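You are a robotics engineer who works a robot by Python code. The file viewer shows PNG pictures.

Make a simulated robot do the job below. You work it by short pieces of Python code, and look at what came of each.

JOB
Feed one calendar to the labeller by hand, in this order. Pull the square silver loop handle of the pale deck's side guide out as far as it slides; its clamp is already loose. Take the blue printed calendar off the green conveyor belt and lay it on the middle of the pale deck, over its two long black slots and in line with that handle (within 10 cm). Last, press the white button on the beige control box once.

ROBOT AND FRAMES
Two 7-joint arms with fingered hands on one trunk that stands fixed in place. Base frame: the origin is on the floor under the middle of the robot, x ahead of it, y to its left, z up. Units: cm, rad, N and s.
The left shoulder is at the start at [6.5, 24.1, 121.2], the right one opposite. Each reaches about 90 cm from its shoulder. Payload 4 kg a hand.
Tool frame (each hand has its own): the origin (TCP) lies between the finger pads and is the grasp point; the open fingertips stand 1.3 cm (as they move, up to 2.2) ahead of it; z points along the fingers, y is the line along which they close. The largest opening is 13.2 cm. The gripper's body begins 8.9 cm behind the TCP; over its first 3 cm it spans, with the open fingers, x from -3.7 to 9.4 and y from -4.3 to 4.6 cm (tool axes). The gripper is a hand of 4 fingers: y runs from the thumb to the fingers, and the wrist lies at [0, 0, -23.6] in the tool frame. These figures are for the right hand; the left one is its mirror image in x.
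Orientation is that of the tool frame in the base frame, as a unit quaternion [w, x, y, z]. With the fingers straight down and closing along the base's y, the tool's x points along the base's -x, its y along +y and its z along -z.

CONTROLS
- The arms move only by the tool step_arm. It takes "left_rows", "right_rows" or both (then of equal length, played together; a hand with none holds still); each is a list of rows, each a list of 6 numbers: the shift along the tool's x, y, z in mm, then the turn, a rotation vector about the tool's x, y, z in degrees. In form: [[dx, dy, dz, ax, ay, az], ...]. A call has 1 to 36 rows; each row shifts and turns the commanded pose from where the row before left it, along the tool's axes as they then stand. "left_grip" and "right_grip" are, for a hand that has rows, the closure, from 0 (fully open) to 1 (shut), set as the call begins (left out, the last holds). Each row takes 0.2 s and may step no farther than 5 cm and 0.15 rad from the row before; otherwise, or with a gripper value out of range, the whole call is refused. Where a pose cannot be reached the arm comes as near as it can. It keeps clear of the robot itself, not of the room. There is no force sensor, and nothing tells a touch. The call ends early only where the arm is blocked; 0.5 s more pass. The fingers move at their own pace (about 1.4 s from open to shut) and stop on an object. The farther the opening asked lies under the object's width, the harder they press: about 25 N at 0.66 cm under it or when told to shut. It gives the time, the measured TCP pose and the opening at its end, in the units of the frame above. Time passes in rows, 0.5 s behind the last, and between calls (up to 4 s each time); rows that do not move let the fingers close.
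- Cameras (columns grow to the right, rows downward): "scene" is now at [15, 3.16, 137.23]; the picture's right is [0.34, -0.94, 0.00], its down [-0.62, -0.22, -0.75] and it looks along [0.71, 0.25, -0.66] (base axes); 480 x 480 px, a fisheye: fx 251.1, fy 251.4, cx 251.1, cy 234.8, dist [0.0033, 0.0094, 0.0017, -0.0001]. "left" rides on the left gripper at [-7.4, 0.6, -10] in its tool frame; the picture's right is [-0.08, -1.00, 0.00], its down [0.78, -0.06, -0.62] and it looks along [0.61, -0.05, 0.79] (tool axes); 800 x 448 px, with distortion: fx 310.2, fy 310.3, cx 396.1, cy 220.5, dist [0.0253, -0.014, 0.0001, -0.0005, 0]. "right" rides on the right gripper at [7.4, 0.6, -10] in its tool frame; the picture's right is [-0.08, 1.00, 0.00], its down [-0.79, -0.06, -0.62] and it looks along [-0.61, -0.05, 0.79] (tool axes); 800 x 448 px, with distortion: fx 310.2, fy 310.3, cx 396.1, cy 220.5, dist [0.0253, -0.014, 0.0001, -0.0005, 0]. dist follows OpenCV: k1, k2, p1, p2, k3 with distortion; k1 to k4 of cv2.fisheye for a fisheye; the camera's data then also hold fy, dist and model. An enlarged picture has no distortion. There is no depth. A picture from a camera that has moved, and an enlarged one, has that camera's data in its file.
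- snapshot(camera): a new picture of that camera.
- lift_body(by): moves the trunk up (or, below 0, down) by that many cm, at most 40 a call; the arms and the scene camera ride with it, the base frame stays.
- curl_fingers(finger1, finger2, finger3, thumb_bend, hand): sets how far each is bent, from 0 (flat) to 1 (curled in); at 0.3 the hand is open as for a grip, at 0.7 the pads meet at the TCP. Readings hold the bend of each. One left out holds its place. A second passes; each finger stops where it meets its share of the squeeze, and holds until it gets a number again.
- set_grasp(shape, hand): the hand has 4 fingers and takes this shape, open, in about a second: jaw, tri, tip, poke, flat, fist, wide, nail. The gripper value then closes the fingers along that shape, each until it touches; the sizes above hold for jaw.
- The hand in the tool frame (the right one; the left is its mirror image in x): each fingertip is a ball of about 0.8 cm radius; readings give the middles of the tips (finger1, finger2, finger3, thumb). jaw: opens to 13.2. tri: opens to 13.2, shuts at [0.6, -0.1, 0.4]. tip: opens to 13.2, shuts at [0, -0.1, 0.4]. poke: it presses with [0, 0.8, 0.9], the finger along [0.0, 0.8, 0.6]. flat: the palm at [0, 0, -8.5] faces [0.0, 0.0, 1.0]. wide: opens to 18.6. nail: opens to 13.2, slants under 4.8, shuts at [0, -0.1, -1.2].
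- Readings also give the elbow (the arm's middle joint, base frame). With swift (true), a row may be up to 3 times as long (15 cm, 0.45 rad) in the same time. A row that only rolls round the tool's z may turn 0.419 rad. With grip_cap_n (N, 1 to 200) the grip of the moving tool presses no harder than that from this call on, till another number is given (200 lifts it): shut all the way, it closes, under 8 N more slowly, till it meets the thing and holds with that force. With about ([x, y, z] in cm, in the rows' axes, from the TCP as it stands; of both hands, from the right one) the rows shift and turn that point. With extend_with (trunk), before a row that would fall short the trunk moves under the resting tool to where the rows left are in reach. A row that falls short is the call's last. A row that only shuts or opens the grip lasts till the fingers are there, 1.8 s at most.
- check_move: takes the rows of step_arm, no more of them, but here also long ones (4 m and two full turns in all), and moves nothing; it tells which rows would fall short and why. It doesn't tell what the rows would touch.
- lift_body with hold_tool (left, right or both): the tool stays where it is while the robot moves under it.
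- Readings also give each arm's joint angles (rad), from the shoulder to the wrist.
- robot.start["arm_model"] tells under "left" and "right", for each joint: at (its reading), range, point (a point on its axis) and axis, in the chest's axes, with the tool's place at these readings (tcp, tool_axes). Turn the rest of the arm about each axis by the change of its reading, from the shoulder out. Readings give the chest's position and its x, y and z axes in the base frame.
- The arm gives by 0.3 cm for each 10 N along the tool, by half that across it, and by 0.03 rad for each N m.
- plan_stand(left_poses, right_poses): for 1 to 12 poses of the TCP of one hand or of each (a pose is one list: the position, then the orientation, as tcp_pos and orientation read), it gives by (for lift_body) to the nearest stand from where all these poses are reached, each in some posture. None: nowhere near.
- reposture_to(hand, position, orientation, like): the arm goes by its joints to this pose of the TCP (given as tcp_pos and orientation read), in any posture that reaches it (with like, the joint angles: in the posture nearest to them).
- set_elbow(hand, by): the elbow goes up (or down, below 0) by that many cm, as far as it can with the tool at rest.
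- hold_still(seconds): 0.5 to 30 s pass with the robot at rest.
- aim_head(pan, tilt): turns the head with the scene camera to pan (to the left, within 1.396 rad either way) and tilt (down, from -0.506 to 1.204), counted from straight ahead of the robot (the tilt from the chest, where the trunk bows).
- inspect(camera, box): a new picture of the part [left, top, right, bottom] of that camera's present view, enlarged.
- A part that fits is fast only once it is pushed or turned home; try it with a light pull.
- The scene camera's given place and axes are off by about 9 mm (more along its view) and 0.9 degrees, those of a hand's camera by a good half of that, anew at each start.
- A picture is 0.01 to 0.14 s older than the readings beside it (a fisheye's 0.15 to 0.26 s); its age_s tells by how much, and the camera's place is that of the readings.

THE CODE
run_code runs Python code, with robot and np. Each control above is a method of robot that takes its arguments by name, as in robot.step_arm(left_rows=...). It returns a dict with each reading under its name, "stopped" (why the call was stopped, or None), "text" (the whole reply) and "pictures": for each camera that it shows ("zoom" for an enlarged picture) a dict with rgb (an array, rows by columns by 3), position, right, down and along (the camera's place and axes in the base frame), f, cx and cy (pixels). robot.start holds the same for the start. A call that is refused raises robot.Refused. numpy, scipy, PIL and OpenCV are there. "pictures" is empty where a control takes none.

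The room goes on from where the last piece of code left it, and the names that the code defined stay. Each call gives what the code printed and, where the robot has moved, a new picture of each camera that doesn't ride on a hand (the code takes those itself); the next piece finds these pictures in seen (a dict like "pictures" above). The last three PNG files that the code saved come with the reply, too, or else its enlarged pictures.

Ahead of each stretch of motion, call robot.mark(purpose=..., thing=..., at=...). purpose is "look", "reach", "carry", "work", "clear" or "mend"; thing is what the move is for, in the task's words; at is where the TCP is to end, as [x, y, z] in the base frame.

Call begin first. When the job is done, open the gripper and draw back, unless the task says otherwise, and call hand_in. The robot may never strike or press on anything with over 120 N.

Request:
begin()

```text
The code runs in /workdir/runs/start0.
time_s: 0.0
left_tcp_pos: [47.51, 37.59, 136.64]
left_orientation: [0.001, 0.0, 1.0, 0.0]
left_opening: 13.19
left_shape: jaw
left_bend: [0.3, 0.3, 0.3, 0.3]
left_fingertips: [[-2.33, 7.36, 0.44], [0.06, 7.37, 0.6], [2.34, 7.36, 0.51], [0.09, -7.66, 0.34]]
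left_joint angles: [2.864, -0.084, -0.597, 1.185, 0.257, -1.714, 1.056]
left_elbow: [20.4, 23.15, 152.58]
right_tcp_pos: [45.94, -2.25, 137.95]
right_orientation: [0.001, 0.0, 1.0, -0.001]
right_opening: 13.19
right_shape: jaw
right_bend: [0.3, 0.3, 0.3, 0.3]
right_fingertips: [[2.26, 7.41, 0.53], [-0.01, 7.35, 0.46], [-2.28, 7.38, 0.46], [-0.05, -7.44, 0.38]]
right_joint angles: [2.73, 0.024, 0.941, 1.026, -0.403, -1.82, -0.794]
right_elbow: [23.67, -22.4, 150.81]
trunk travel left (down, up): [-22.5, 12.6]
chest position: [4.54, 0.06, 121.28]
chest axes: [[0.9983, 0.0002, -0.059], [-0.0002, 1.0, 0.0], [0.059, 0.0, 0.9983]]
head pan, tilt: [0.342, 0.719]
at 0 s; pictures: scene
```

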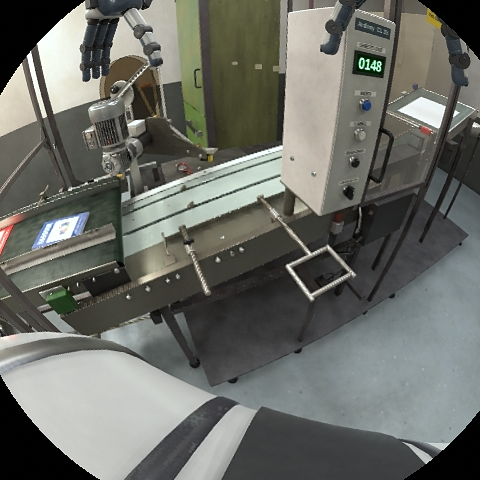

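```python
import pprint
from PIL import Image
st=robot.start
print(st.keys())
pprint.pprint(st['arm_model'])
p=st['pictures']['scene']
print({k:v for k,v in p.items() if k!='rgb'})
def save(pic,name,scale=1):
    im=Image.fromarray(np.array(pic['rgb']).astype('uint8'))
    if scale!=1: im=im.resize((int(im.width*scale),int(im.height*scale)),Image.LANCZOS)
    im.save(name)
save(p,'scene0.png',2.5)
L0=robot.snapshot(camera='left'); R0=robot.snapshot(camera='right')
print(L0['text'])
print({k:v for k,v in L0['pictures']['left'].items() if k!='rgb'})
save(L0['pictures']['left'],'L0.png',1.5); save(R0['pictures']['right'],'R0.png',1.5)
```

```text
dict_keys(['stopped', 'text', 'time_s', 'left_tcp_pos', 'left_orientation', 'left_opening', 'left_shape', 'left_bend', 'left_fingertips', 'left_joint angles', 'left_elbow', 'right_tcp_pos', 'right_orientation', 'right_opening', 'right_shape', 'right_bend', 'right_fingertips', 'right_joint angles', 'right_elbow', 'trunk travel left (down, up)', 'chest position', 'chest axes', 'head pan, tilt', 'pictures', 'arm_model'])
{'left': {'at': [2.86478,
                 -0.0836,
                 -0.59725,
                 1.18543,
                 0.25587,
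                 -1.71356,
                 1.05558],
          'axis': [[0.0, -1.0, 0.0],
                   [-0.9619, 0.0, 0.2732],
                   [-0.2723, 0.0836, -0.9586],
                   [-0.522, 0.824, 0.2201],
                   [-0.8514, -0.4878, -0.1928],
                   [0.492, -0.8701, 0.029],
                   [-0.059, -0.0001, 0.9983]],
          'point': [[2.0, 17.02, 0.0],
                    [2.0, 24.12, 0.0],
                    [4.8, 23.26, 9.87],
                    [13.8, 22.95, 32.35],
                    [22.28, 27.02, 37.21],
                    [40.62, 37.53, 41.37],
                    [40.94, 37.53, 35.88]],
          'range': [[-1.15192, 2.96706],
                    [-0.40143, 2.56563],
                    [-2.56563, 2.56563],
                    [0.03491, 2.51327],
                    [-2.86234, 2.86234],
                    [-2.00713, 2.00713],
                    [-3.00197, 3.00197]],
          'slides': [False, False, False, False, False, False, False],
          'tcp': [42.01, 37.53, 17.77],
          'tool_axes': [[-0.9983, -0.0002, -0.059],
                        [-0.0002, 1.0, 0.0001],
                        [0.059, 0.0001, -0.9983]]},
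 'right': {'at': [2.72969,
                  0.02426,
                  0.94108,
                  1.02625,
                  -0.40265,
                  -1.82003,
                  -0.79412],
           'axis': [[0.0, -1.0, 0.0],
                    [0.9164, 0.0, -0.4003],
                    [0.4002, -0.0243, 0.9161],
                    [-0.7349, 0.5887, 0.3366],
                    [0.6756, 0.6786, 0.2882],
                    [0.6991, -0.7138, 0.0416],
                    [0.06, 0.0006, -0.9982]],
           'point': [[2.0, -17.02, 0.0],
                     [2.0, -24.12, 0.0],
                     [6.12, -24.37, 9.43],
                     [17.4, -22.49, 30.78],
                     [24.43, -16.95, 36.43],
                     [38.99, -2.33, 42.63],
                     [39.32, -2.33, 37.14]],
           'range': [[-1.15192, 2.96706],
                     [-0.40143, 2.56563],
                     [-2.56563, 2.56563],
                     [0.03491, 2.51327],
                     [-2.86234, 2.86234],
                     [-2.00713, 2.00713],
                     [-3.00197, 3.00197]],
           'slides': [False, False, False, False, False, False, False],
           'tcp': [40.4, -2.32, 19.04],
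           'tool_axes': [[-0.9982, 0.0008, -0.06],
                         [0.0008, 1.0, 0.0007],
                         [0.06, 0.0006, -0.9982]]}}
{'position': array([ 15.  ,   3.16, 137.23]), 'right': array([ 0.3363, -0.9418,  0.    ]), 'down': array([-0.6205, -0.2216, -0.7522]), 'along': array([ 0.7084,  0.253 , -0.6589]), 'f': 251.1, 'cx': 251.1, 'cy': 234.8, 'fy': 251.4, 'dist': array([ 0.0033,  0.0094,  0.0017, -0.0001]), 'model': 'fisheye', 'age_s': 0.216}
taken
{'position': array([ 54.79,  38.05, 146.71]), 'right': array([ 7.76e-02, -9.97e-01, -1.00e-04]), 'down': array([-0.7841, -0.0611,  0.6176]), 'along': array([-0.6157, -0.0478, -0.7865]), 'f': 310.2, 'cx': 396.1, 'cy': 220.5, 'fy': 310.3, 'dist': array([ 0.0253, -0.014 ,  0.0001, -0.0005,  0.    ]), 'model': 'radial', 'age_s': 0.022}
at 0 s; pictures: scene0.png, L0.png, R0.png
```

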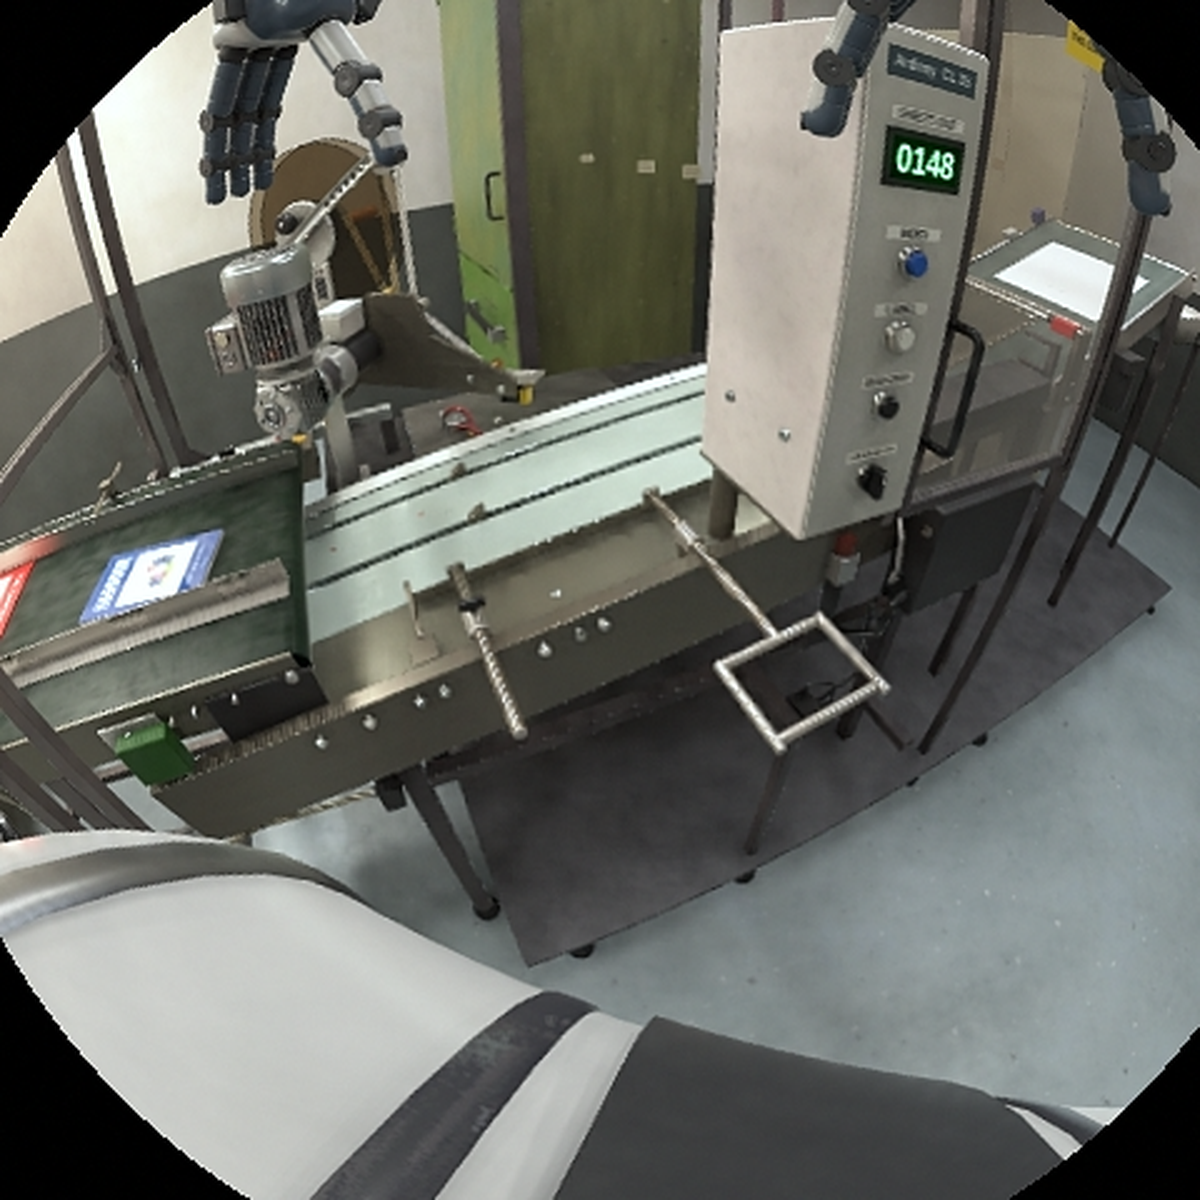

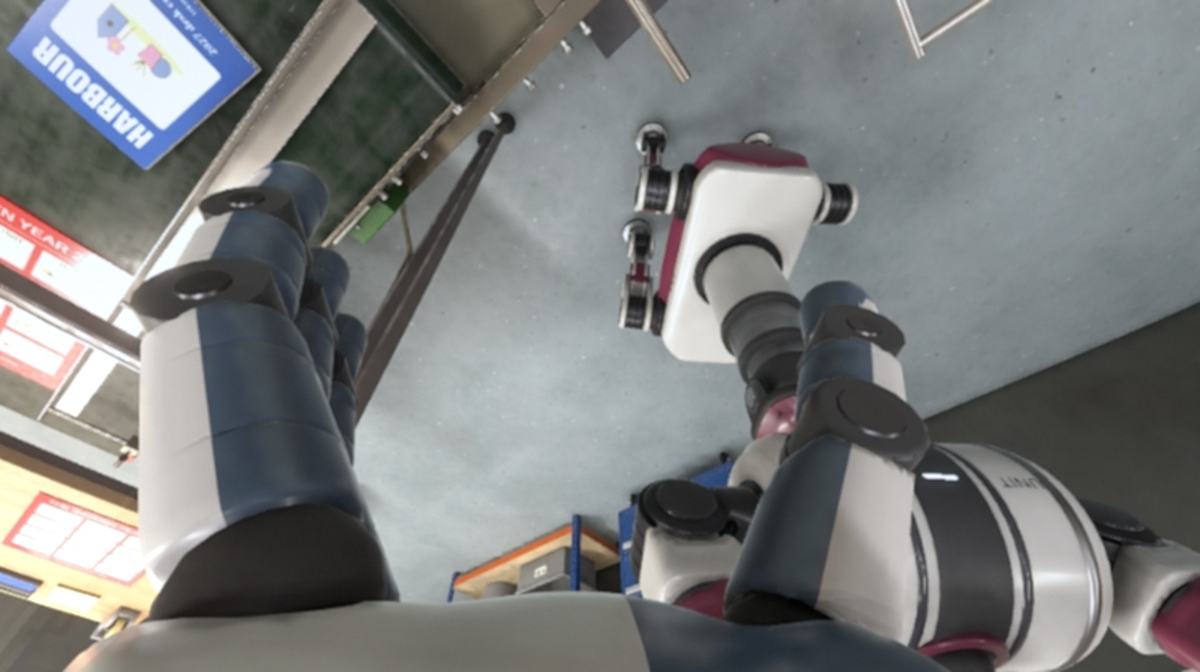

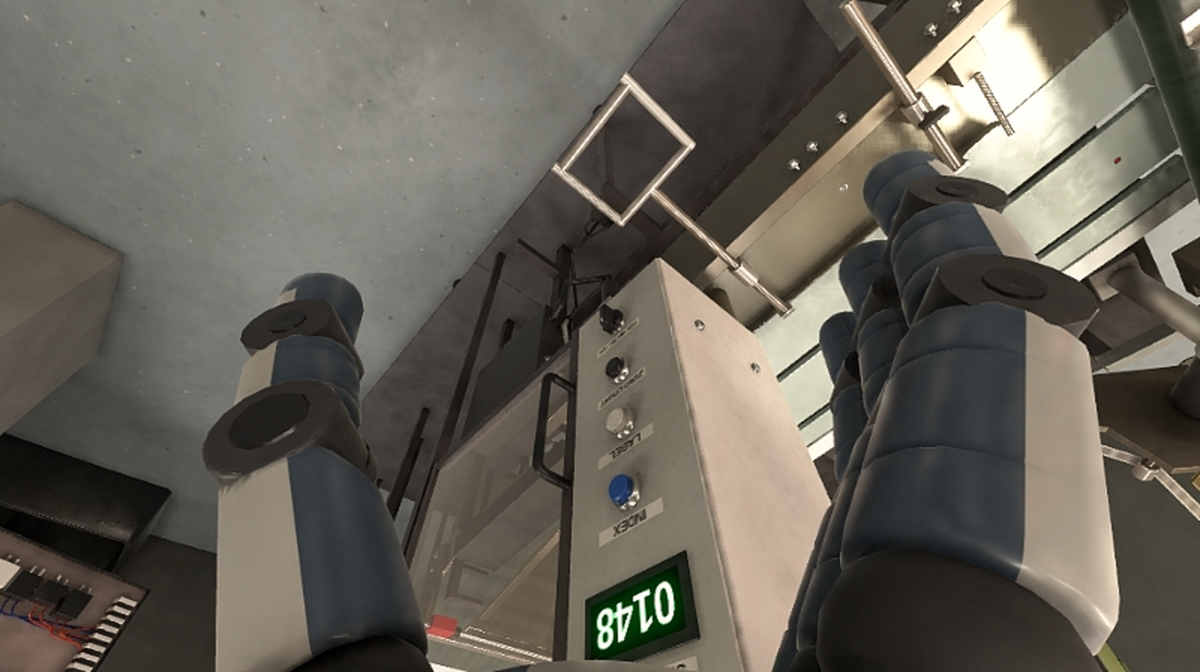

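```python
import cv2
from scipy.spatial.transform import Rotation as Rot
S0=p; Lp=L0['pictures']['left']; Rp=R0['pictures']['right']
def ray(pic,u,v):
    fy=pic.get('fy',pic['f'])
    K=np.array([[pic['f'],0,pic['cx']],[0,fy,pic['cy']],[0,0,1.]])
    m=pic.get('model',None)
    pt=np.array([[[u,v]]],float)
    if m=='fisheye':
        x,y=(u-pic['cx'])/pic['f'],(v-pic['cy'])/fy
        td=np.hypot(x,y); th=td; k=pic['dist']
        for i in range(30): th=td/(1+k[0]*th**2+k[1]*th**4+k[2]*th**6+k[3]*th**8)
        s=np.sin(th)/max(td,1e-9); d=np.array([x*s,y*s,np.cos(th)])
    elif m=='radial':
        x,y=cv2.undistortPointsIter(pt,K,np.array(pic['dist']),None,None,(3,100,1e-9))[0,0]; d=np.array([x,y,1.])
    else:
        d=np.array([(u-pic['cx'])/pic['f'],(v-pic['cy'])/fy,1.])
    w=d[0]*np.array(pic['right'])+d[1]*np.array(pic['down'])+d[2]*np.array(pic['along'])
    return np.array(pic['position'],float),w/np.linalg.norm(w)
def proj(pic,P):
    fy=pic.get('fy',pic['f'])
    d=np.array(P,float)-pic['position']
    c=np.array([d@pic['right'],d@pic['down'],d@pic['along']])
    m=pic.get('model',None)
    if m=='fisheye':
        r=np.hypot(c[0],c[1]); th=np.arctan2(r,c[2]); k=pic['dist']
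        td=th*(1+k[0]*th**2+k[1]*th**4+k[2]*th**6+k[3]*th**8)
        return np.array([pic['cx']+pic['f']*td*c[0]/r,pic['cy']+fy*td*c[1]/r])
    if m=='radial':
        K=np.array([[pic['f'],0,pic['cx']],[0,fy,pic['cy']],[0,0,1.]])
        return cv2.projectPoints(c.reshape(1,1,3),np.zeros(3),np.zeros(3),K,np.array(pic['dist']))[0][0,0]
    return np.array([pic['cx']+pic['f']*c[0]/c[2],pic['cy']+fy*c[1]/c[2]])
def tri(*obs):
    A=np.zeros((3,3));b=np.zeros(3);rs=[ray(*o) for o in obs]
    for o,d in rs:
        M=np.eye(3)-np.outer(d,d);A+=M;b+=M@o
    P=np.linalg.solve(A,b)
    return P.round(2),[round(float(np.linalg.norm(np.cross(P-o,d))),2) for o,d in rs]
def atz(pic,u,v,z):
    o,d=ray(pic,u,v); return (o+d*(z-o[2])/d[2]).round(2)
def zoom(cam,box,name=None):
    r=robot.inspect(camera=cam,box=box); z=r['pictures']['zoom']
    if name: save(z,name)
    return z
Zh=zoom('scene',[240,180,370,310],'Zh.png')
print({k:v for k,v in Zh.items() if k!='rgb'},Zh['rgb'].shape)
Zc=zoom('scene',[0,170,130,300],'Zc.png')
Zb=zoom('scene',[300,70,420,220],'Zb.png')
```

```text
{'position': array([ 15.  ,   3.16, 137.23]), 'right': array([ 0.3363, -0.9418,  0.    ]), 'down': array([-0.6205, -0.2216, -0.7522]), 'along': array([ 0.7084,  0.253 , -0.6589]), 'f': 836.3, 'cx': 37.8, 'cy': 200.3, 'age_s': 0.216} (480, 480, 3)
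at 0 s; pictures: Zh.png, Zc.png, Zb.png
```

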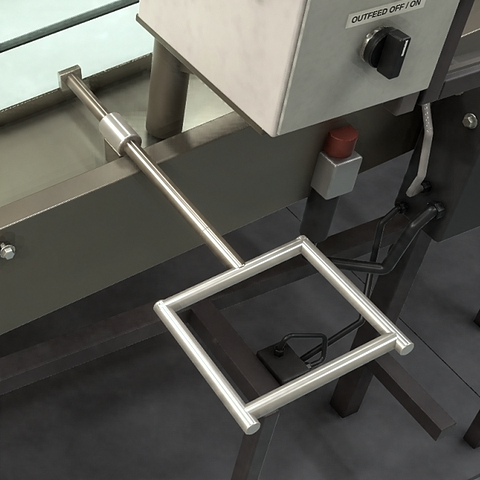

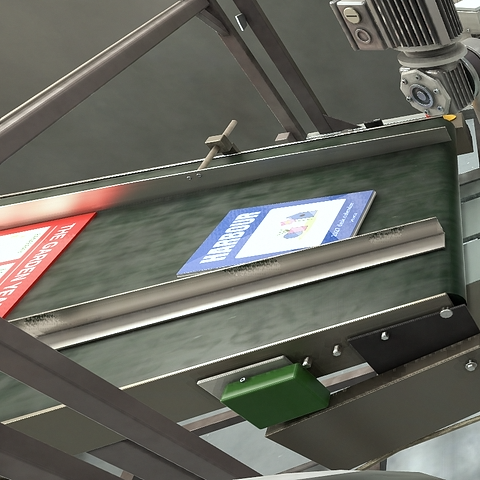

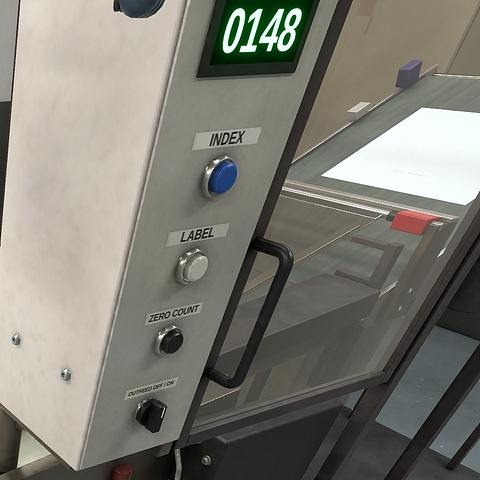

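```python
ZRh=zoom('right',[350,30,550,230],'ZRh.png')
ZLc=zoom('left',[0,0,200,130],'ZLc.png')
ZRb=zoom('right',[360,170,520,370],'ZRb.png')
for z in (ZRh,ZLc,ZRb): print(z['rgb'].shape,z['f'],z['cx'],z['cy'])
```

```text
(448, 800, 3) 700.1 279.0 426.5
(448, 800, 3) 1041.8 1396.5 748.1
(448, 800, 3) 698.1 301.5 113.4
at 0 s; pictures: ZRh.png, ZLc.png, ZRb.png
```

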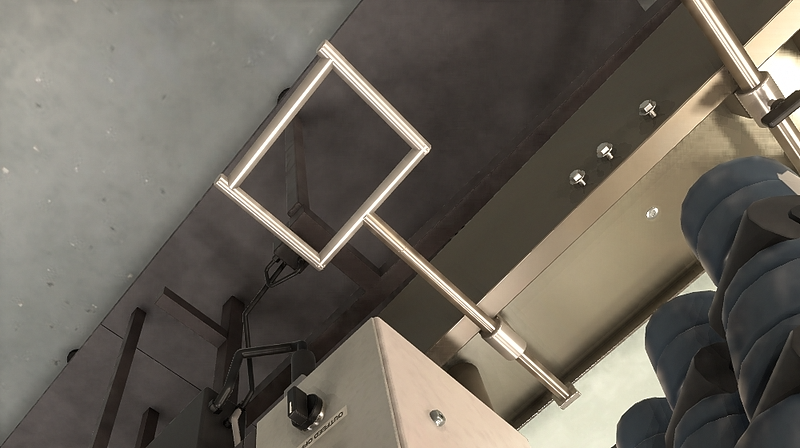

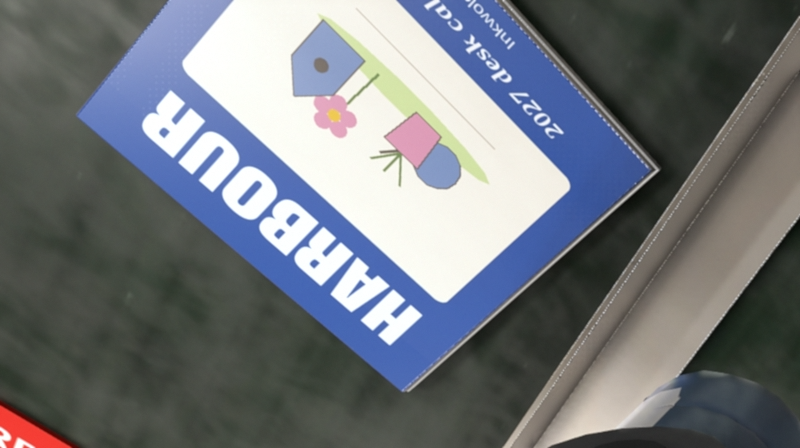

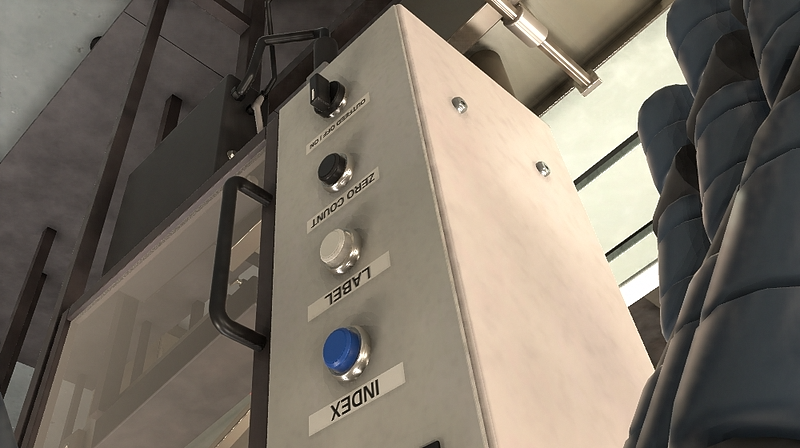

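```python
pts={'nl':((251,428),(324,45)),'nr':((406,349),(219,181)),'fl':((160,305),(428,148)),'fr':((303,240),(321,267)),'join':((243,266),(365,214)),'sleeve':((121,133),(504,338)),'plate':((70,77),(569,398)),'boxcorner':((275,136),(374,317))}
for k,(a,b) in pts.items(): print(k,tri((Zh,*a),(ZRh,*b)))
for k,(a,b) in {'white':((196,267),(335,246)),'blue':((224,177),(339,349)),'black':((173,342),(331,165)),'screw1':((66,374),(460,104)),'screw2':((16,339),(543,168)),'corner':((79,470),(398,4))}.items(): print(k,tri((Zb,*a),(ZRb,*b)))
for k,(a,b) in {'H corner':((177,275),(405,390)),'R corner':((232,209),(78,116)),'flower':((283,218),(334,116)),'blueball':((289,236),(438,165))}.items(): print(k,tri((Zc,*a),(ZLc,*b)))
print(tri((S0,781/2.5,747/2.5),(Lp,921/1.5,56/1.5),(Rp,625/1.5,75/1.5)))
print(tri((S0,521/2.5,735/2.5),(Lp,685/1.5,79/1.5),(Rp,846/1.5,3/1.5)))
Zd=zoom('scene',[110,130,290,310],'Zd.png')
Zc2=zoom('scene',[20,190,100,270],'Zc2.png')
ZLd=zoom('left',[90,0,400,180],'ZLd.png')
```

```text
nl (array([48.59,  0.72, 90.86]), [0.11, 0.11])
nr (array([57.24, -8.05, 92.4 ]), [0.16, 0.16])
fl (array([56.3 ,  8.55, 91.51]), [0.07, 0.07])
fr (array([64.85, -0.29, 93.18]), [0.11, 0.11])
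join (array([60.56,  3.49, 93.17]), [0.05, 0.05])
sleeve (array([73.06, 16.08, 93.33]), [0.08, 0.08])
plate (array([80.56, 23.23, 93.01]), [0.05, 0.05])
boxcorner (array([ 65.04,   3.34, 101.91]), [0.01, 0.01])
white (array([ 68.11,  -2.2 , 122.39]), [0.03, 0.03])
blue (array([ 67.84,  -2.21, 128.96]), [0.02, 0.02])
black (array([ 68.1 ,  -2.22, 115.83]), [0.05, 0.05])
screw1 (array([ 67.43,   6.57, 111.41]), [0.04, 0.04])
screw2 (array([ 73.64,  12.9 , 111.49]), [0.18, 0.18])
corner (array([ 64.9 ,   3.35, 102.1 ]), [0.1, 0.1])
H corner (array([31.67, 88.82, 91.68]), [0.04, 0.04])
R corner (array([43.75, 96.31, 92.53]), [0.1, 0.1])
flower (array([44.53, 84.69, 93.13]), [0.2, 0.2])
blueball (array([42.65, 82.01, 91.81]), [0.13, 0.13])
(array([49.61,  1.2 , 88.45]), [1.1, 0.89, 0.64])
(array([45.08, 25.95, 85.17]), [0.81, 0.64, 0.59])
at 0 s; pictures: Zd.png, Zc2.png, ZLd.png
```

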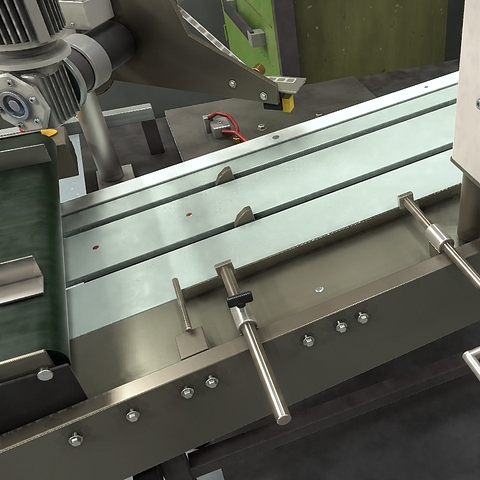

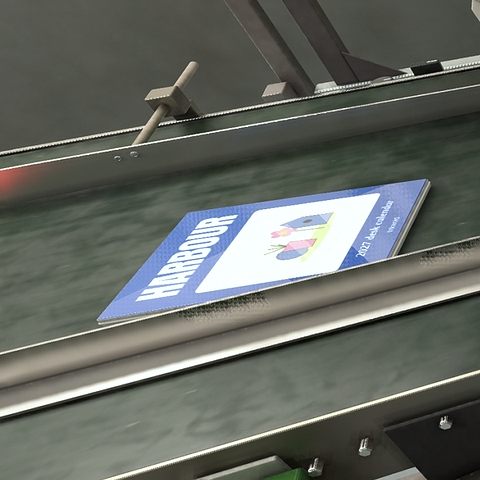

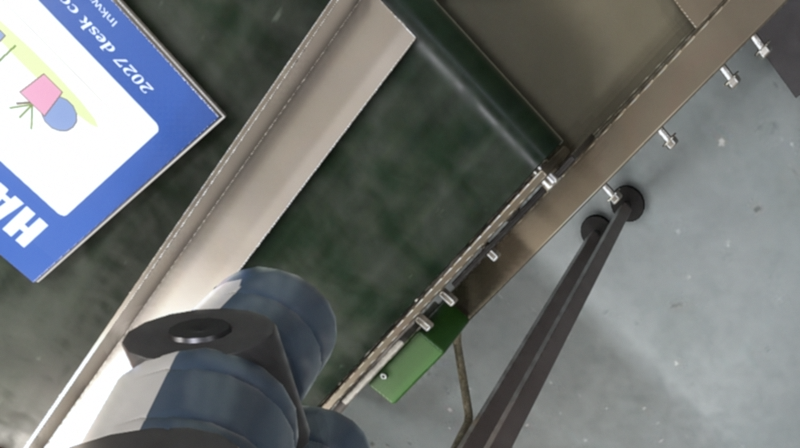

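```python
Zg=zoom('scene',[150,190,230,270],'Zg.png')
ZRg=zoom('right',[540,0,800,146],'ZRg.png')
Zg2=zoom('scene',[220,130,300,230],'Zg2.png')
```

```text
at 0 s; pictures: Zg.png, ZRg.png, Zg2.png
```

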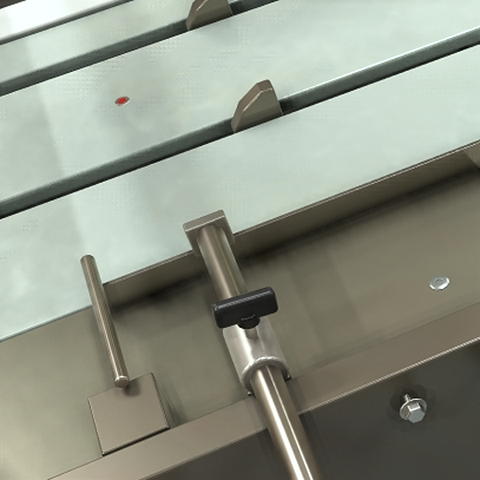

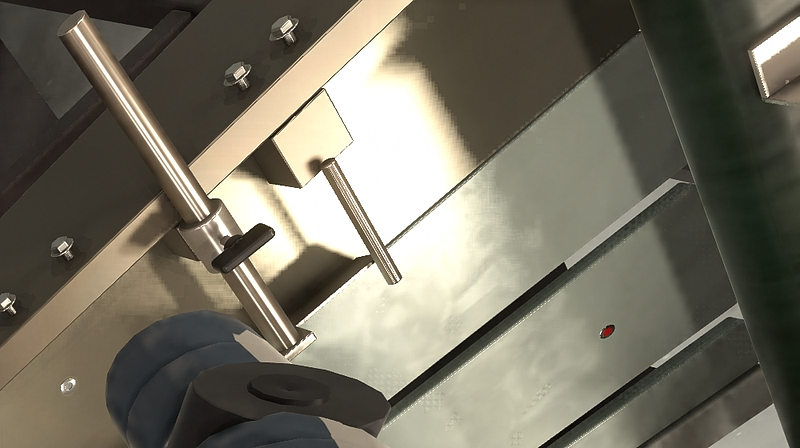

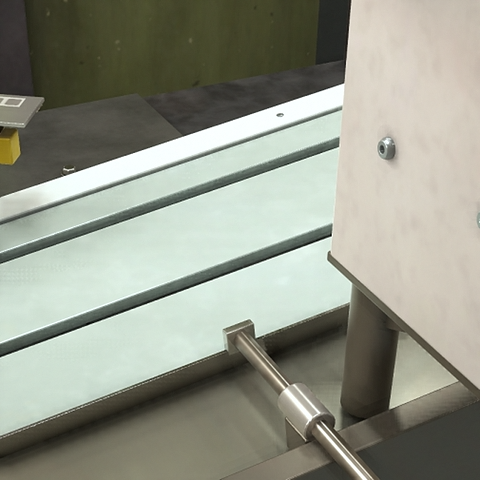

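```python
ZLh=zoom('left',[340,0,680,120],'ZLh.png')
Zf=zoom('scene',[70,0,180,110],'Zf.png')
Zf2=zoom('scene',[305,0,480,110],'Zf2.png')
def Rq(q): return Rot.from_quat([q[1],q[2],q[3],q[0]]).as_matrix()
for h,Z in (('left',Zf),('right',Zf2)):
    for t in st[h+'_fingertips']:
        P=np.array(st[h+'_tcp_pos'])+Rq(st[h+'_orientation'])@np.array(t)
        print(h,P.round(2),proj(Z,P).round(1))
```

```text
left [ 49.84  44.95 136.2 ] [361.1 343.1]
left [ 47.45  44.96 136.04] [345.6 345.2]
left [ 45.17  44.95 136.13] [328.3 344.9]
left [ 47.42  29.93 136.3 ] [439.4 343.8]
right [ 43.68   5.16 137.4 ] [ 34.3 316.4]
right [ 45.95   5.1  137.48] [ 37.  315.5]
right [ 48.22   5.13 137.48] [ 38.2 315.6]
right [ 45.99  -9.69 137.58] [247.  312.7]
at 0 s; pictures: ZLh.png, Zf.png, Zf2.png
```

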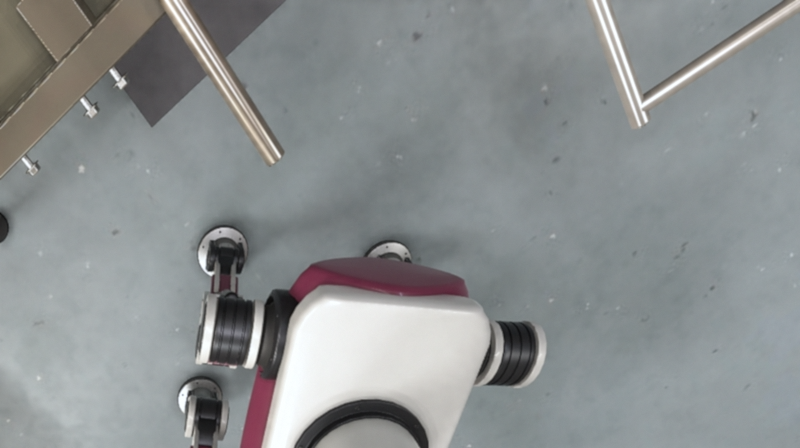

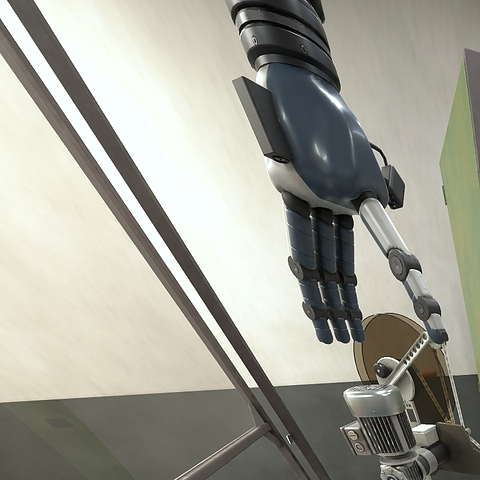

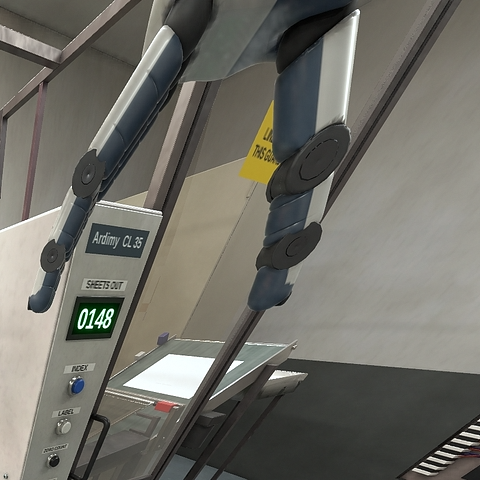

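```python
from scipy.optimize import least_squares
for z in (S0,Zh,Zc,Zb,Zd,Zc2,Zg,Zg2,Zf,Zf2): z['cam']='scene'
for z in (Rp,ZRh,ZRb,ZRg): z['cam']='right'
for z in (Lp,ZLc,ZLd,ZLh): z['cam']='left'
OBS={
'nl':[(Zh,251,428),(ZRh,324,45),(ZLh,638,124)],
'nr':[(Zh,406,349),(ZRh,219,181)],
'sleeve':[(Zh,121,135),(ZRh,504,338)],
'boxc':[(Zh,275,136),(ZRh,374,317),(Zb,79,470)],
'white':[(Zb,196,267),(ZRb,335,246)],'blue':[(Zb,224,177),(ZRb,339,349)],'black':[(Zb,173,342),(ZRb,331,165)],
's1':[(Zb,66,374),(ZRb,460,104)],'s2':[(Zb,16,339),(ZRb,543,168)],
'cH':[(Zc2,97,319),(ZLc,405,388)],'cR':[(Zc2,189,212),(ZLc,78,116)],'flower':[(Zc2,281,233),(ZLc,334,116)],'hole':[(Zc2,307,220),(ZLc,321,65)],
'b1':[(Zd,75,441),(ZLd,611,197)],'b2':[(Zd,132,417),(ZLd,668,142),(ZLh,31,170)],
'b3':[(Zd,188,394),(ZLh,91,112),(ZRg,284,27)],'b4':[(Zd,212,383),(ZLh,121,84),(ZRg,237,73)],
'b5':[(Zd,308,342),(ZRg,62,244),(ZRh,648,107)],'b6':[(Zd,342,328),(ZRh,604,149)],'b7':[(Zd,362,319),(ZRh,577,177)],
'screw':[(Zg,439,284),(ZRg,68,385),(ZRh,652,213)],'red1':[(Zd,96,247),(ZRg,607,331)],
'rodend':[(Zd,284,420),(ZLh,274,159),(ZRg,73,22)],'srod':[(Zg,122,382),(ZRg,330,163)],
'big':[(Zd,45,375),(ZLd,549,181)],
}
CAL={c:np.zeros(6) for c in ('scene','left','right')}
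def cor(pic,cal=None):
    c=(cal or CAL)[pic['cam']]
    B=np.array([pic['right'],pic['down'],pic['along']],float).T
    U,_,Vt=np.linalg.svd(B);B=U@Vt
    B2=B@Rot.from_rotvec(np.radians(c[3:])).as_matrix()
    q=dict(pic);q['position']=np.array(pic['position'])+B@c[:3];q['right'],q['down'],q['along']=B2.T
    return q
def tipP(s,h,i): return np.array(s[h+'_tcp_pos'])+Rq(s[h+'_orientation'])@np.array(s[h+'_fingertips'][i])
KNOWN=[(Zf,359,336,tipP(st,'left',0),3),(Zf,343,337,tipP(st,'left',1),3),(Zf,326,337,tipP(st,'left',2),3),(Zf,440,337,tipP(st,'left',3),3),(Zf2,36,302,tipP(st,'right',1),5),(Zf2,259,299,tipP(st,'right',3),6)]
SAMEZ=[(['nl','nr','sleeve','rodend'],0.1),(['b1','b2','b3','b4','b5','b6','b7'],0.15),(['s1','s2'],0.1),(['cH','cR','flower','hole'],0.1)]
SAMEXY=[(['white','blue','black'],0.05)]
def bundle(verbose=True):
    names=list(OBS)
    x0=np.concatenate([np.concatenate([CAL[c] for c in CAL])]+[tri(*[(cor(o[0]),o[1],o[2]) for o in OBS[n]])[0] for n in names])
    def res(x):
        cal={c:x[6*i:6*i+6] for i,c in enumerate(CAL)};P={n:x[18+3*i:21+3*i] for i,n in enumerate(names)}
        r=[]
        for c in cal:
            s=np.array([.5,.5,.8,.55,.55,.55]) if c=='scene' else np.array([.3,.3,.45,.33,.33,.33])
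            r+=list(cal[c]/s)
        cache={}
        def cc(p):
            if id(p) not in cache: cache[id(p)]=cor(p,cal)
            return cache[id(p)]
        for n in names:
            for (pic,u,v) in OBS[n]:
                r+=list((proj(cc(pic),P[n])-[u,v])/np.hypot(1.2,pic['f']*0.0012))
        for pic,u,v,Q,s in KNOWN: r+=list((proj(cc(pic),Q)-[u,v])/s)
        for g,s in SAMEZ:
            z=np.array([P[n][2] for n in g]); r+=list((z-z.mean())/s)
        for g,s in SAMEXY:
            z=np.array([P[n][:2] for n in g]); r+=list(((z-z.mean(0))/s).ravel())
        return np.array(r)
    sol=least_squares(res,x0,loss='soft_l1')
    x=sol.x
    cov=np.linalg.inv(sol.jac.T@sol.jac); sd=np.sqrt(np.diag(cov))
    for i,c in enumerate(CAL): CAL[c]=x[6*i:6*i+6].copy(); print(c,CAL[c].round(2),sd[6*i:6*i+6].round(2))
    P={n:x[18+3*i:21+3*i] for i,n in enumerate(names)}
    if verbose:
        for i,n in enumerate(names): print(n,P[n].round(2),sd[18+3*i:21+3*i].round(2),[ (proj(cor(o[0]),P[n])-o[1:]).round(1).tolist() for o in OBS[n]])
    print('cost',sol.cost)
    return P
PT=bundle()
```

```text
scene [-0.63  0.2   0.1  -1.19 -0.22  1.08] [0.35 0.31 0.26 0.41 0.31 0.31]
left [ 0.29  0.14 -0.36 -0.54  0.21 -0.32] [0.42 0.31 0.43 0.48 0.34 0.31]
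right [-0.24  0.28 -0.75  0.01 -0.01  0.3 ] [0.27 0.37 0.33 0.3  0.24 0.3 ]
nl [49.2   1.02 86.68] [0.49 0.29 0.8 ] [[1.4, 0.9], [0.4, -0.5], [-0.8, -1.8]]
nr [59.31 -8.73 86.62] [0.64 0.36 0.82] [[-0.1, 3.2], [0.3, 1.7]]
sleeve [77.74 18.14 86.61] [0.87 0.38 0.83] [[-2.7, 1.5], [-1.2, 1.2]]
boxc [67.7   3.72 97.62] [0.7  0.25 0.69] [[0.5, -0.2], [0.0, 0.0], [-0.5, 0.2]]
white [ 72.3   -2.55 119.29] [0.78 0.27 0.44] [[-0.2, -0.1], [-0.5, 0.0]]
blue [ 72.31  -2.57 126.54] [0.78 0.27 0.35] [[0.1, -1.3], [0.6, -1.3]]
black [ 72.29  -2.55 111.92] [0.78 0.27 0.56] [[-0.5, 1.0], [-0.7, 1.7]]
s1 [ 70.68   7.25 107.76] [0.73 0.25 0.57] [[-0.8, -0.1], [-0.6, -0.0]]
s2 [ 77.71  14.21 107.75] [0.85 0.31 0.58] [[-0.7, -0.7], [-0.5, -0.2]]
cH [30.99 88.3  92.45] [0.51 1.39 0.84] [[3.0, 0.8], [-1.1, 2.3]]
cR [42.88 96.55 92.48] [0.55 1.6  0.85] [[-2.1, 0.9], [0.5, -1.8]]
flower [43.74 85.15 92.4 ] [0.51 1.33 0.84] [[0.2, -1.2], [-0.0, 0.5]]
hole [45.77 84.6  92.42] [0.52 1.32 0.84] [[-0.6, -0.5], [0.3, -0.3]]
b1 [37.04 49.35 81.68] [0.49 0.69 0.9 ] [[0.1, -7.4], [0.1, 1.3]]
b2 [41.39 44.85 81.71] [0.48 0.61 0.89] [[0.6, -3.7], [0.0, 1.1], [-0.2, 0.1]]
b3 [45.93 40.19 81.79] [0.48 0.55 0.87] [[0.9, -1.0], [0.4, -1.2], [0.5, -2.2]]
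b4 [48.04 38.1  81.92] [0.5  0.52 0.87] [[1.2, 0.3], [-0.4, -2.6], [-0.0, -2.7]]
b5 [57.41 29.88 81.87] [0.58 0.43 0.89] [[-0.5, 2.2], [0.2, 1.4], [-0.2, -0.4]]
b6 [60.92 26.69 81.88] [0.64 0.41 0.89] [[-1.3, 2.8], [-0.4, 1.1]]
b7 [63.34 24.69 81.87] [0.67 0.38 0.89] [[-0.5, 2.7], [-0.1, 1.0]]
screw [67.47 32.72 81.76] [0.74 0.53 1.02] [[0.1, 0.1], [-0.1, 0.3], [0.2, -0.3]]
red1 [67.54 72.73 79.66] [0.92 1.48 1.37] [[-0.4, -0.3], [-0.2, -0.1]]
rodend [44.36 25.98 86.31] [0.46 0.43 0.87] [[0.9, -7.0], [4.7, 4.2], [7.6, 0.4]]
srod [53.28 44.41 83.97] [0.58 0.68 0.94] [[-0.6, -0.4], [-0.5, -0.1]]
big [39.52 52.58 87.96] [0.43 0.7  0.78] [[0.5, -0.0], [-0.3, 0.3]]
cost 53.23731031181899
at 0 s; pictures: none, as the robot has not moved
```

```python
SAMEZ=[(['s1','s2'],0.1),(['cH','cR','flower','hole'],0.15)]
PT=bundle()
```

```text
scene [-0.33  0.33  0.34 -0.55 -0.09  0.27] [0.29 0.29 0.24 0.4  0.27 0.25]
left [ 0.37  0.17 -0.88 -0.12  0.24  0.1 ] [0.46 0.32 0.55 0.31 0.32 0.24]
right [-0.1   0.27 -0.19 -0.34  0.    0.01] [0.23 0.36 0.28 0.4  0.2  0.23]
nl [49.68  0.83 87.62] [0.47 0.24 0.73] [[-0.6, -0.0], [-0.4, -0.0], [0.2, -0.0]]
nr [59.02 -8.53 88.87] [0.6  0.31 0.81] [[-0.6, -0.2], [-0.8, -0.1]]
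sleeve [76.51 17.36 89.01] [0.94 0.37 1.  ] [[-0.8, -0.4], [-0.8, -0.1]]
boxc [67.42  3.59 98.88] [0.69 0.22 0.67] [[0.3, -0.3], [-0.2, -0.0], [-0.6, 0.2]]
white [ 71.29  -2.36 120.35] [0.76 0.23 0.41] [[0.1, -0.1], [-0.2, -0.1]]
blue [ 71.29  -2.37 127.32] [0.76 0.23 0.31] [[0.5, -0.2], [0.7, -0.4]]
black [ 71.28  -2.36 113.27] [0.76 0.24 0.52] [[-0.5, 0.4], [-0.3, 0.7]]
s1 [ 70.15   7.08 108.84] [0.71 0.23 0.55] [[-0.2, 0.0], [-0.2, 0.0]]
s2 [ 76.96  13.87 108.83] [0.83 0.29 0.56] [[0.4, 0.0], [0.3, -0.0]]
cH [31.44 89.34 91.1 ] [0.44 1.64 0.91] [[1.2, 0.1], [-0.7, 1.7]]
cR [43.6  97.82 91.16] [0.52 1.87 0.94] [[-1.5, 0.1], [0.5, -1.1]]
flower [44.44 86.16 91.09] [0.49 1.56 0.92] [[0.5, -0.3], [-0.2, 0.5]]
hole [46.51 85.59 91.15] [0.52 1.54 0.93] [[0.0, 0.4], [-0.0, -0.1]]
b1 [37.49 49.43 79.91] [0.42 0.76 0.98] [[-0.4, 0.0], [0.3, -0.3]]
b2 [42.01 44.7  80.73] [0.44 0.66 0.95] [[0.0, -0.0], [0.1, 0.5], [-0.1, -0.5]]
b3 [46.58 39.94 81.53] [0.47 0.58 0.92] [[-0.4, -0.1], [0.1, -0.0], [-0.1, 0.0]]
b4 [48.66 37.73 82.  ] [0.48 0.54 0.91] [[0.2, 0.2], [0.2, -0.3], [0.4, -0.2]]
b5 [57.4  28.88 83.47] [0.6  0.49 0.99] [[0.5, 0.3], [0.4, 0.8], [-0.0, -0.8]]
b6 [60.58 25.59 84.06] [0.65 0.45 0.99] [[0.1, 0.1], [0.1, 0.0]]
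b7 [62.94 23.7  84.03] [0.69 0.44 1.02] [[0.6, 0.3], [0.5, 0.1]]
screw [67.42 31.97 82.87] [0.75 0.55 1.02] [[0.8, 0.5], [0.2, 0.4], [0.4, -0.2]]
red1 [67.64 71.84 79.99] [0.88 1.49 1.37] [[0.3, 0.2], [0.2, 0.1]]
rodend [45.   25.81 85.07] [0.44 0.37 0.8 ] [[-0.1, 0.2], [-0.1, 0.4], [-0.1, 0.5]]
srod [53.61 43.7  84.39] [0.55 0.69 0.94] [[-0.4, -0.3], [-0.3, -0.1]]
big [40.18 52.51 87.4 ] [0.41 0.78 0.84] [[-0.2, 0.0], [0.2, -0.1]]
cost 9.633660289909209
at 0 s; pictures: none, as the robot has not moved
```

```python
SAMEZ=[(['s1','s2'],0.1)]
PT=bundle(False)
d=PT['b6']-PT['b1']; U3=d/np.linalg.norm(d)
U=np.array([d[0],d[1],0]);U/=np.linalg.norm(U);W=np.array([-U[1],U[0],0]);ZZ=np.array([0,0,1.])
print('U',U,'W',W,'slope',np.degrees(np.arcsin(U3[2])))
def m(P): P=np.array(P); return np.array([P@U,P@W,P[2]]).round(2)
def b(u,w,z): return u*U+w*W+z*ZZ
for k in PT: print(k,m(PT[k]))
ND=np.cross(U3,W);print(ND)
def onpl(pic,u,v,P0,N):
    o,dd=ray(cor(pic),u,v); return o+dd*((P0-o)@N)/(dd@N)
print('deck')
for k,(pic,u,v) in {'red2':(Zd,189,214),'lug near':(Zd,243,224),'lug far':(Zd,224,183),'slotN':(Zg2,166,291),'slotF':(Zg2,166,197),'far edge':(Zg2,166,165),'far edge2':(Zg2,166,143),'near edge':(Zg,20,334),'guide foot':(Zg2,100,428),'slotN left':(Zd,100,276),'slotF left':(Zd,100,221)}.items():
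    print(k,m(onpl(pic,u,v,PT['red1'],ND)))
print('cal')
for k,(pic,u,v) in {'H':(ZLc,405,388),'R':(ZLc,78,116),'nearR':(ZLc,655,170),'farR':(Zc2,427,180)}.items():
    print(k,m(onpl(pic,u,v,PT['flower'],ZZ)),onpl(pic,u,v,PT['flower'],ZZ).round(2))
def quat(Rm):
    q=Rot.from_matrix(Rm).as_quat(); return [float(q[3]),float(q[0]),float(q[1]),float(q[2])]
def ori(z,y):
    z=np.array(z,float);z/=np.linalg.norm(z);y=np.array(y,float);y-=z*(y@z);y/=np.linalg.norm(y);return np.array([np.cross(y,z),y,z]).T
def pose(P,Rm): return [float(v) for v in P]+quat(Rm)
for name,P in (('cal',[44.5,84.5,91]),('deck',b(41,98,85.5)),('deck2',b(34,96,85))):
    for tilt in (0,20,40,60,80):
        t=np.radians(tilt); dirh=np.array(P,float)-[6.5,24,0];dirh[2]=0;dirh/=np.linalg.norm(dirh)
        Rm=ori(-ZZ*np.cos(t)+dirh*np.sin(t),np.cross(ZZ,dirh))
        r=robot.plan_stand(left_poses=[pose(P,Rm)])
        print(name,tilt,r['text'])
```

```text
scene [-0.35  0.37  0.37 -0.49 -0.06  0.28] [0.29 0.3  0.24 0.43 0.28 0.26]
left [ 0.39  0.17 -0.83 -0.12  0.27  0.09] [0.47 0.31 0.56 0.31 0.34 0.24]
right [-0.1   0.27 -0.19 -0.35  0.01  0.02] [0.23 0.36 0.28 0.4  0.2  0.23]
cost 9.403896945204636
U [ 0.69585187 -0.71818534  0.        ] W [0.71818534 0.69585187 0.        ] slope 7.114354852989202
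nl [33.98 36.28 87.67]
nr [47.19 36.46 88.92]
sleeve [40.76 66.97 89.12]
boxc [44.33 50.91 98.94]
white [ 51.28  49.54 120.39]
blue [ 51.29  49.53 127.35]
black [ 51.28  49.53 113.32]
s1 [ 43.72  55.29 108.89]
s2 [ 43.58  64.89 108.89]
cH [-42.14  84.65  91.17]
cR [-39.68  99.16  91.36]
flower [-30.85  91.76  91.16]
hole [-28.93  92.78  91.33]
b1 [-9.34 61.28 80.03]
b2 [-2.81 61.25 80.84]
b3 [ 3.77 61.21 81.63]
b4 [ 6.8  61.18 82.1 ]
b5 [19.22 61.29 83.57]
b6 [23.79 61.28 84.16]
b7 [26.79 61.66 84.13]
screw [23.97 70.62 82.99]
red1 [-4.44 98.43 80.16]
rodend [12.81 50.27 85.14]
srod [ 5.96 68.87 84.5 ]
big [-9.68 65.35 87.49]
[-0.08618132  0.08894732  0.99230094]
deck
red2 [10.79 98.62 82.06]
lug near [18.13 90.66 82.98]
lug far [ 18.14 104.3   82.98]
slotN [40.43 91.28 85.76]
slotF [ 46.82 106.01  86.56]
far edge [ 49.36 111.85  86.88]
far edge2 [ 51.23 116.16  87.11]
near edge [ 1.19 79.06 80.87]
guide foot [28.91 77.38 84.32]
slotN left [-4.44 90.61 80.16]
slotF left [ -3.31 105.68  80.3 ]
cal
H [-42.04  84.66  91.16] [31.55 89.11 91.16]
R [-39.93  99.28  91.16] [43.52 97.77 91.16]
nearR [-21.56  81.21  91.16] [43.32 71.99 91.16]
farR [-19.26  95.71  91.16] [55.34 80.44 91.16]
cal 0 by: None
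cal 20 by: -20.0
cal 40 by: -10.0
cal 60 by: -10.0
cal 80 by: -10.0
deck 0 by: None
deck 20 by: None
deck 40 by: None
deck 60 by: -20.0
deck 80 by: -20.0
deck2 0 by: None
deck2 20 by: None
deck2 40 by: -20.0
deck2 60 by: -20.0
deck2 80 by: -20.0
at 0 s; pictures: scene
```

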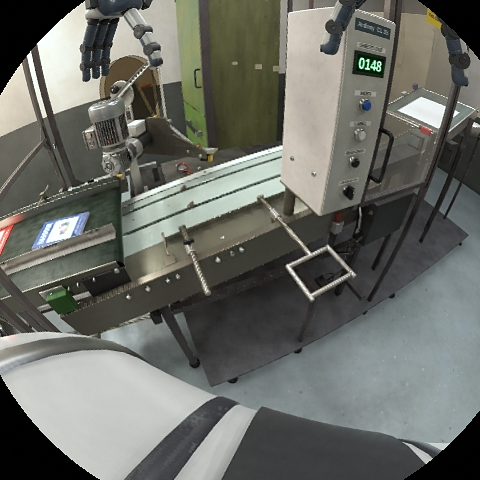

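```python
import time
def ok(P,Rm,hand='left'):
    r=robot.plan_stand(**{hand+'_poses':[pose(P,Rm)]})
    return r['by'] if 'by' in r else r['text']
t0=time.time()
r=robot.plan_stand(left_poses=[pose([44.5,84.5,91],ori(-ZZ,W))]);print({k:v for k,v in r.items() if k!='pictures'},time.time()-t0)
CA=np.radians(-9.5); CL=U*np.cos(CA)+W*np.sin(CA); CS=np.cross(ZZ,CL)
C0=b(-30.7,90.2,91.2)
for sgn in (1,-1):
  for du in (0,6):
    out=[]
    for tilt in (0,5,10,15,20):
        t=np.radians(tilt)
        out.append(ok(C0+CL*du,ori(-ZZ*np.cos(t)+CS*np.sin(t),sgn*CS)))
    print(sgn,du,out)
print(time.time()-t0)
```

```text
{'stopped': None, 'text': 'by: None', 'by': None} 0.11763525009155273
1 0 [None, None, None, -20.0, -20.0]
1 6 [None, -20.0, -20.0, -20.0, -20.0]
-1 0 [None, None, None, -20.0, -20.0]
-1 6 [None, -20.0, -20.0, -20.0, -20.0]
2.4118990898132324
at 0 s; pictures: scene
```

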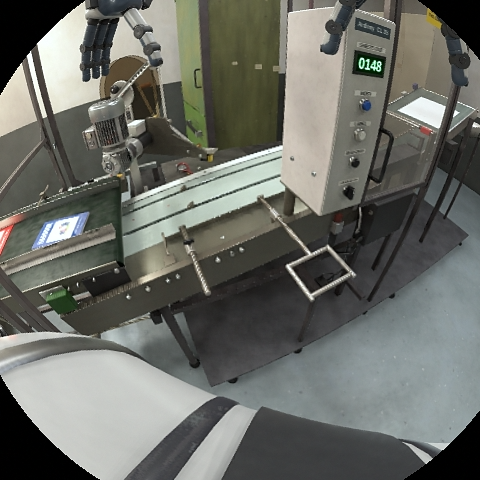

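```python
bp=[]
for az in (-20,10,40,65,90):
  for zt in (65,90,110):
    dh=np.array([np.cos(np.radians(az)),np.sin(np.radians(az)),0])
    lo,hi=45.,105.
    Rm=ori(-ZZ,np.cross(ZZ,dh))
    by=None
    for i in range(9):
        mid=(lo+hi)/2
        r=ok(np.array([10,24,zt])+dh*mid,Rm)
        if r is not None: lo=mid;by=r
        else: hi=mid
    Pw=np.array([10,24,zt+23.6])+dh*lo
    bp.append((Pw,by));print(az,zt,round(lo,1),by)
for byv in set(x[1] for x in bp):
    Q=np.array([x[0] for x in bp if x[1]==byv])
    if len(Q)>=5:
        s=least_squares(lambda x:np.linalg.norm(Q-x[:3],axis=1)-x[3],[15,24,100,66]);print(byv,s.x.round(2),s.fun.round(2))
```

```text
-20 65 63.9 -20.0
-20 90 64.7 -10.0
-20 110 61.9 -20.0
10 65 71.1 -20.0
10 90 70.8 -20.0
10 110 62.6 -20.0
40 65 68.9 -20.0
40 90 68.4 -20.0
40 110 60.4 -10.0
65 65 65.4 -20.0
65 90 64.9 -20.0
65 110 60.7 10.0
90 65 61.3 -20.0
90 90 62.9 -10.0
90 110 62.8 10.0
-20.0 [ 21.06  27.76 103.61  59.65] [-2.4   1.49  1.83  0.45 -0.42  0.43 -1.08  0.19 -1.32  0.83]
at 0 s; pictures: scene
```

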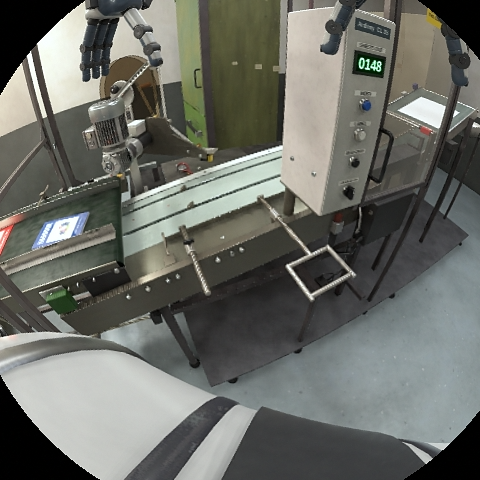

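```python
from scipy.spatial.transform import Slerp
from scipy.interpolate import CubicSpline
NH=ND
hp={k:onpl(ZRh,u,v,PT['nl'],NH) for k,(u,v) in {'barL':(330,59),'barR':(229,188),'farL':(423,148),'farR':(319,263),'join':(366,213),'slv_out':(493,326),'slv_in':(517,350),'plate':(566,395)}.items()}
for k in hp: print(k,m(hp[k]))
BAR=(hp['barL']+hp['barR'])/2
last=st
CMD={h:(np.array(st[h+'_tcp_pos'],float),Rq(st[h+'_orientation'])) for h in ('left','right')}
def rows_from(P0,R0,poses):
    rows=[]
    for P,Rm in poses:
        rows.append([float(v) for v in np.r_[R0.T@(P-P0)*10,np.degrees(Rot.from_matrix(R0.T@Rm).as_rotvec())]]);P0,R0=P,Rm
    return rows
def path(h,wps,vmax=4.0,amax=0.125,start=None,ramp=2.0,nmin=1):
    P0,R0=start or CMD[h]
    Ps=[P0]+[np.array(w[0],float) for w in wps];Rs=[R0]+[w[1] for w in wps]
    seg=[max(np.linalg.norm(Ps[i+1]-Ps[i])/vmax,np.linalg.norm(Rot.from_matrix(Rs[i].T@Rs[i+1]).as_rotvec())/amax,1e-3) for i in range(len(wps))]
    T=np.r_[0,np.cumsum(seg)]
    rv=np.array([Rot.from_matrix(Rs[len(Rs)//2].T@r).as_rotvec() for r in Rs])
    if len(wps)==1:
        fp=lambda t:Ps[0]+(Ps[1]-Ps[0])*t/T[-1]; fr=lambda t:rv[0]+(rv[1]-rv[0])*t/T[-1]
    else:
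        fp=CubicSpline(T,np.array(Ps),bc_type='natural');fr=CubicSpline(T,rv,bc_type='natural')
    n=max(nmin,int(np.ceil(T[-1]+ramp)))
    while True:
        k=np.arange(n)+.5; v=np.minimum(1,np.minimum(k,n-k)/max(ramp,1e-6)); s=np.cumsum(v)/v.sum()*T[-1]
        poses=[(fp(t),Rs[len(Rs)//2]@Rot.from_rotvec(fr(t)).as_matrix()) for t in s]
        rr=np.array(rows_from(P0,R0,poses))
        if np.linalg.norm(rr[:,:3],axis=1).max()<48 and np.linalg.norm(rr[:,3:],axis=1).max()<8.3: return poses
        n+=1
def report(h,r):
    P=np.array(r[h+'_tcp_pos']);Rm=Rq(r[h+'_orientation'])
    print(h,'t',r['time_s'],'stopped',r['stopped'],'m',m(P),'err(m)',m(P-CMD[h][0]),'rot err(tool,deg)',np.degrees(Rot.from_matrix(CMD[h][1].T@Rm).as_rotvec()).round(2),'open',r[h+'_opening'],'bend',r[h+'_bend'])
def play(h,poses,grip=None,**kw):
    global last
    a={h+'_rows':rows_from(*CMD[h],poses)}
    if grip is not None: a[h+'_grip']=grip
    r=robot.step_arm(**a,**kw);last=r
    CMD[h]=(np.array(poses[-1][0]),poses[-1][1]);report(h,r)
    if r['stopped']: print(r['text'])
    return r
def check(h,poses):
    r=robot.check_move(**{h+'_rows':rows_from(*CMD[h],poses)});print(r['text']);return r
ln=np.radians(20)
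RH=ori(-ND*np.cos(ln)+W*np.sin(ln),W)
pre=BAR-RH[:,2]*11
print(m(BAR),m(pre))
ps=path('right',[(pre,RH)]);print(len(ps))
check('right',ps+path('right',[(BAR+RH[:,2]*0.5,RH)],start=ps[-1])+path('right',[(BAR-W*10,RH)],start=(BAR+RH[:,2]*0.5,RH)))
```

```text
barL [34.35 37.32 87.71]
barR [46.94 37.46 89.28]
farL [34.05 47.87 87.67]
farR [46.89 47.89 89.28]
join [40.96 48.01 88.54]
slv_out [40.71 65.55 88.51]
slv_in [40.84 69.57 88.52]
plate [40.84 78.02 88.52]
[40.64 37.39 88.5 ] [39.36 33.62 98.75]
12
every row is in reach
right fingertips at the last pose, as now bent (base frame): [[51.3, -3.3, 90.3], [52.9, -4.9, 90.6], [54.5, -6.6, 90.9], [43.2, -15.1, 85.6]]
at 0 s; pictures: scene
```

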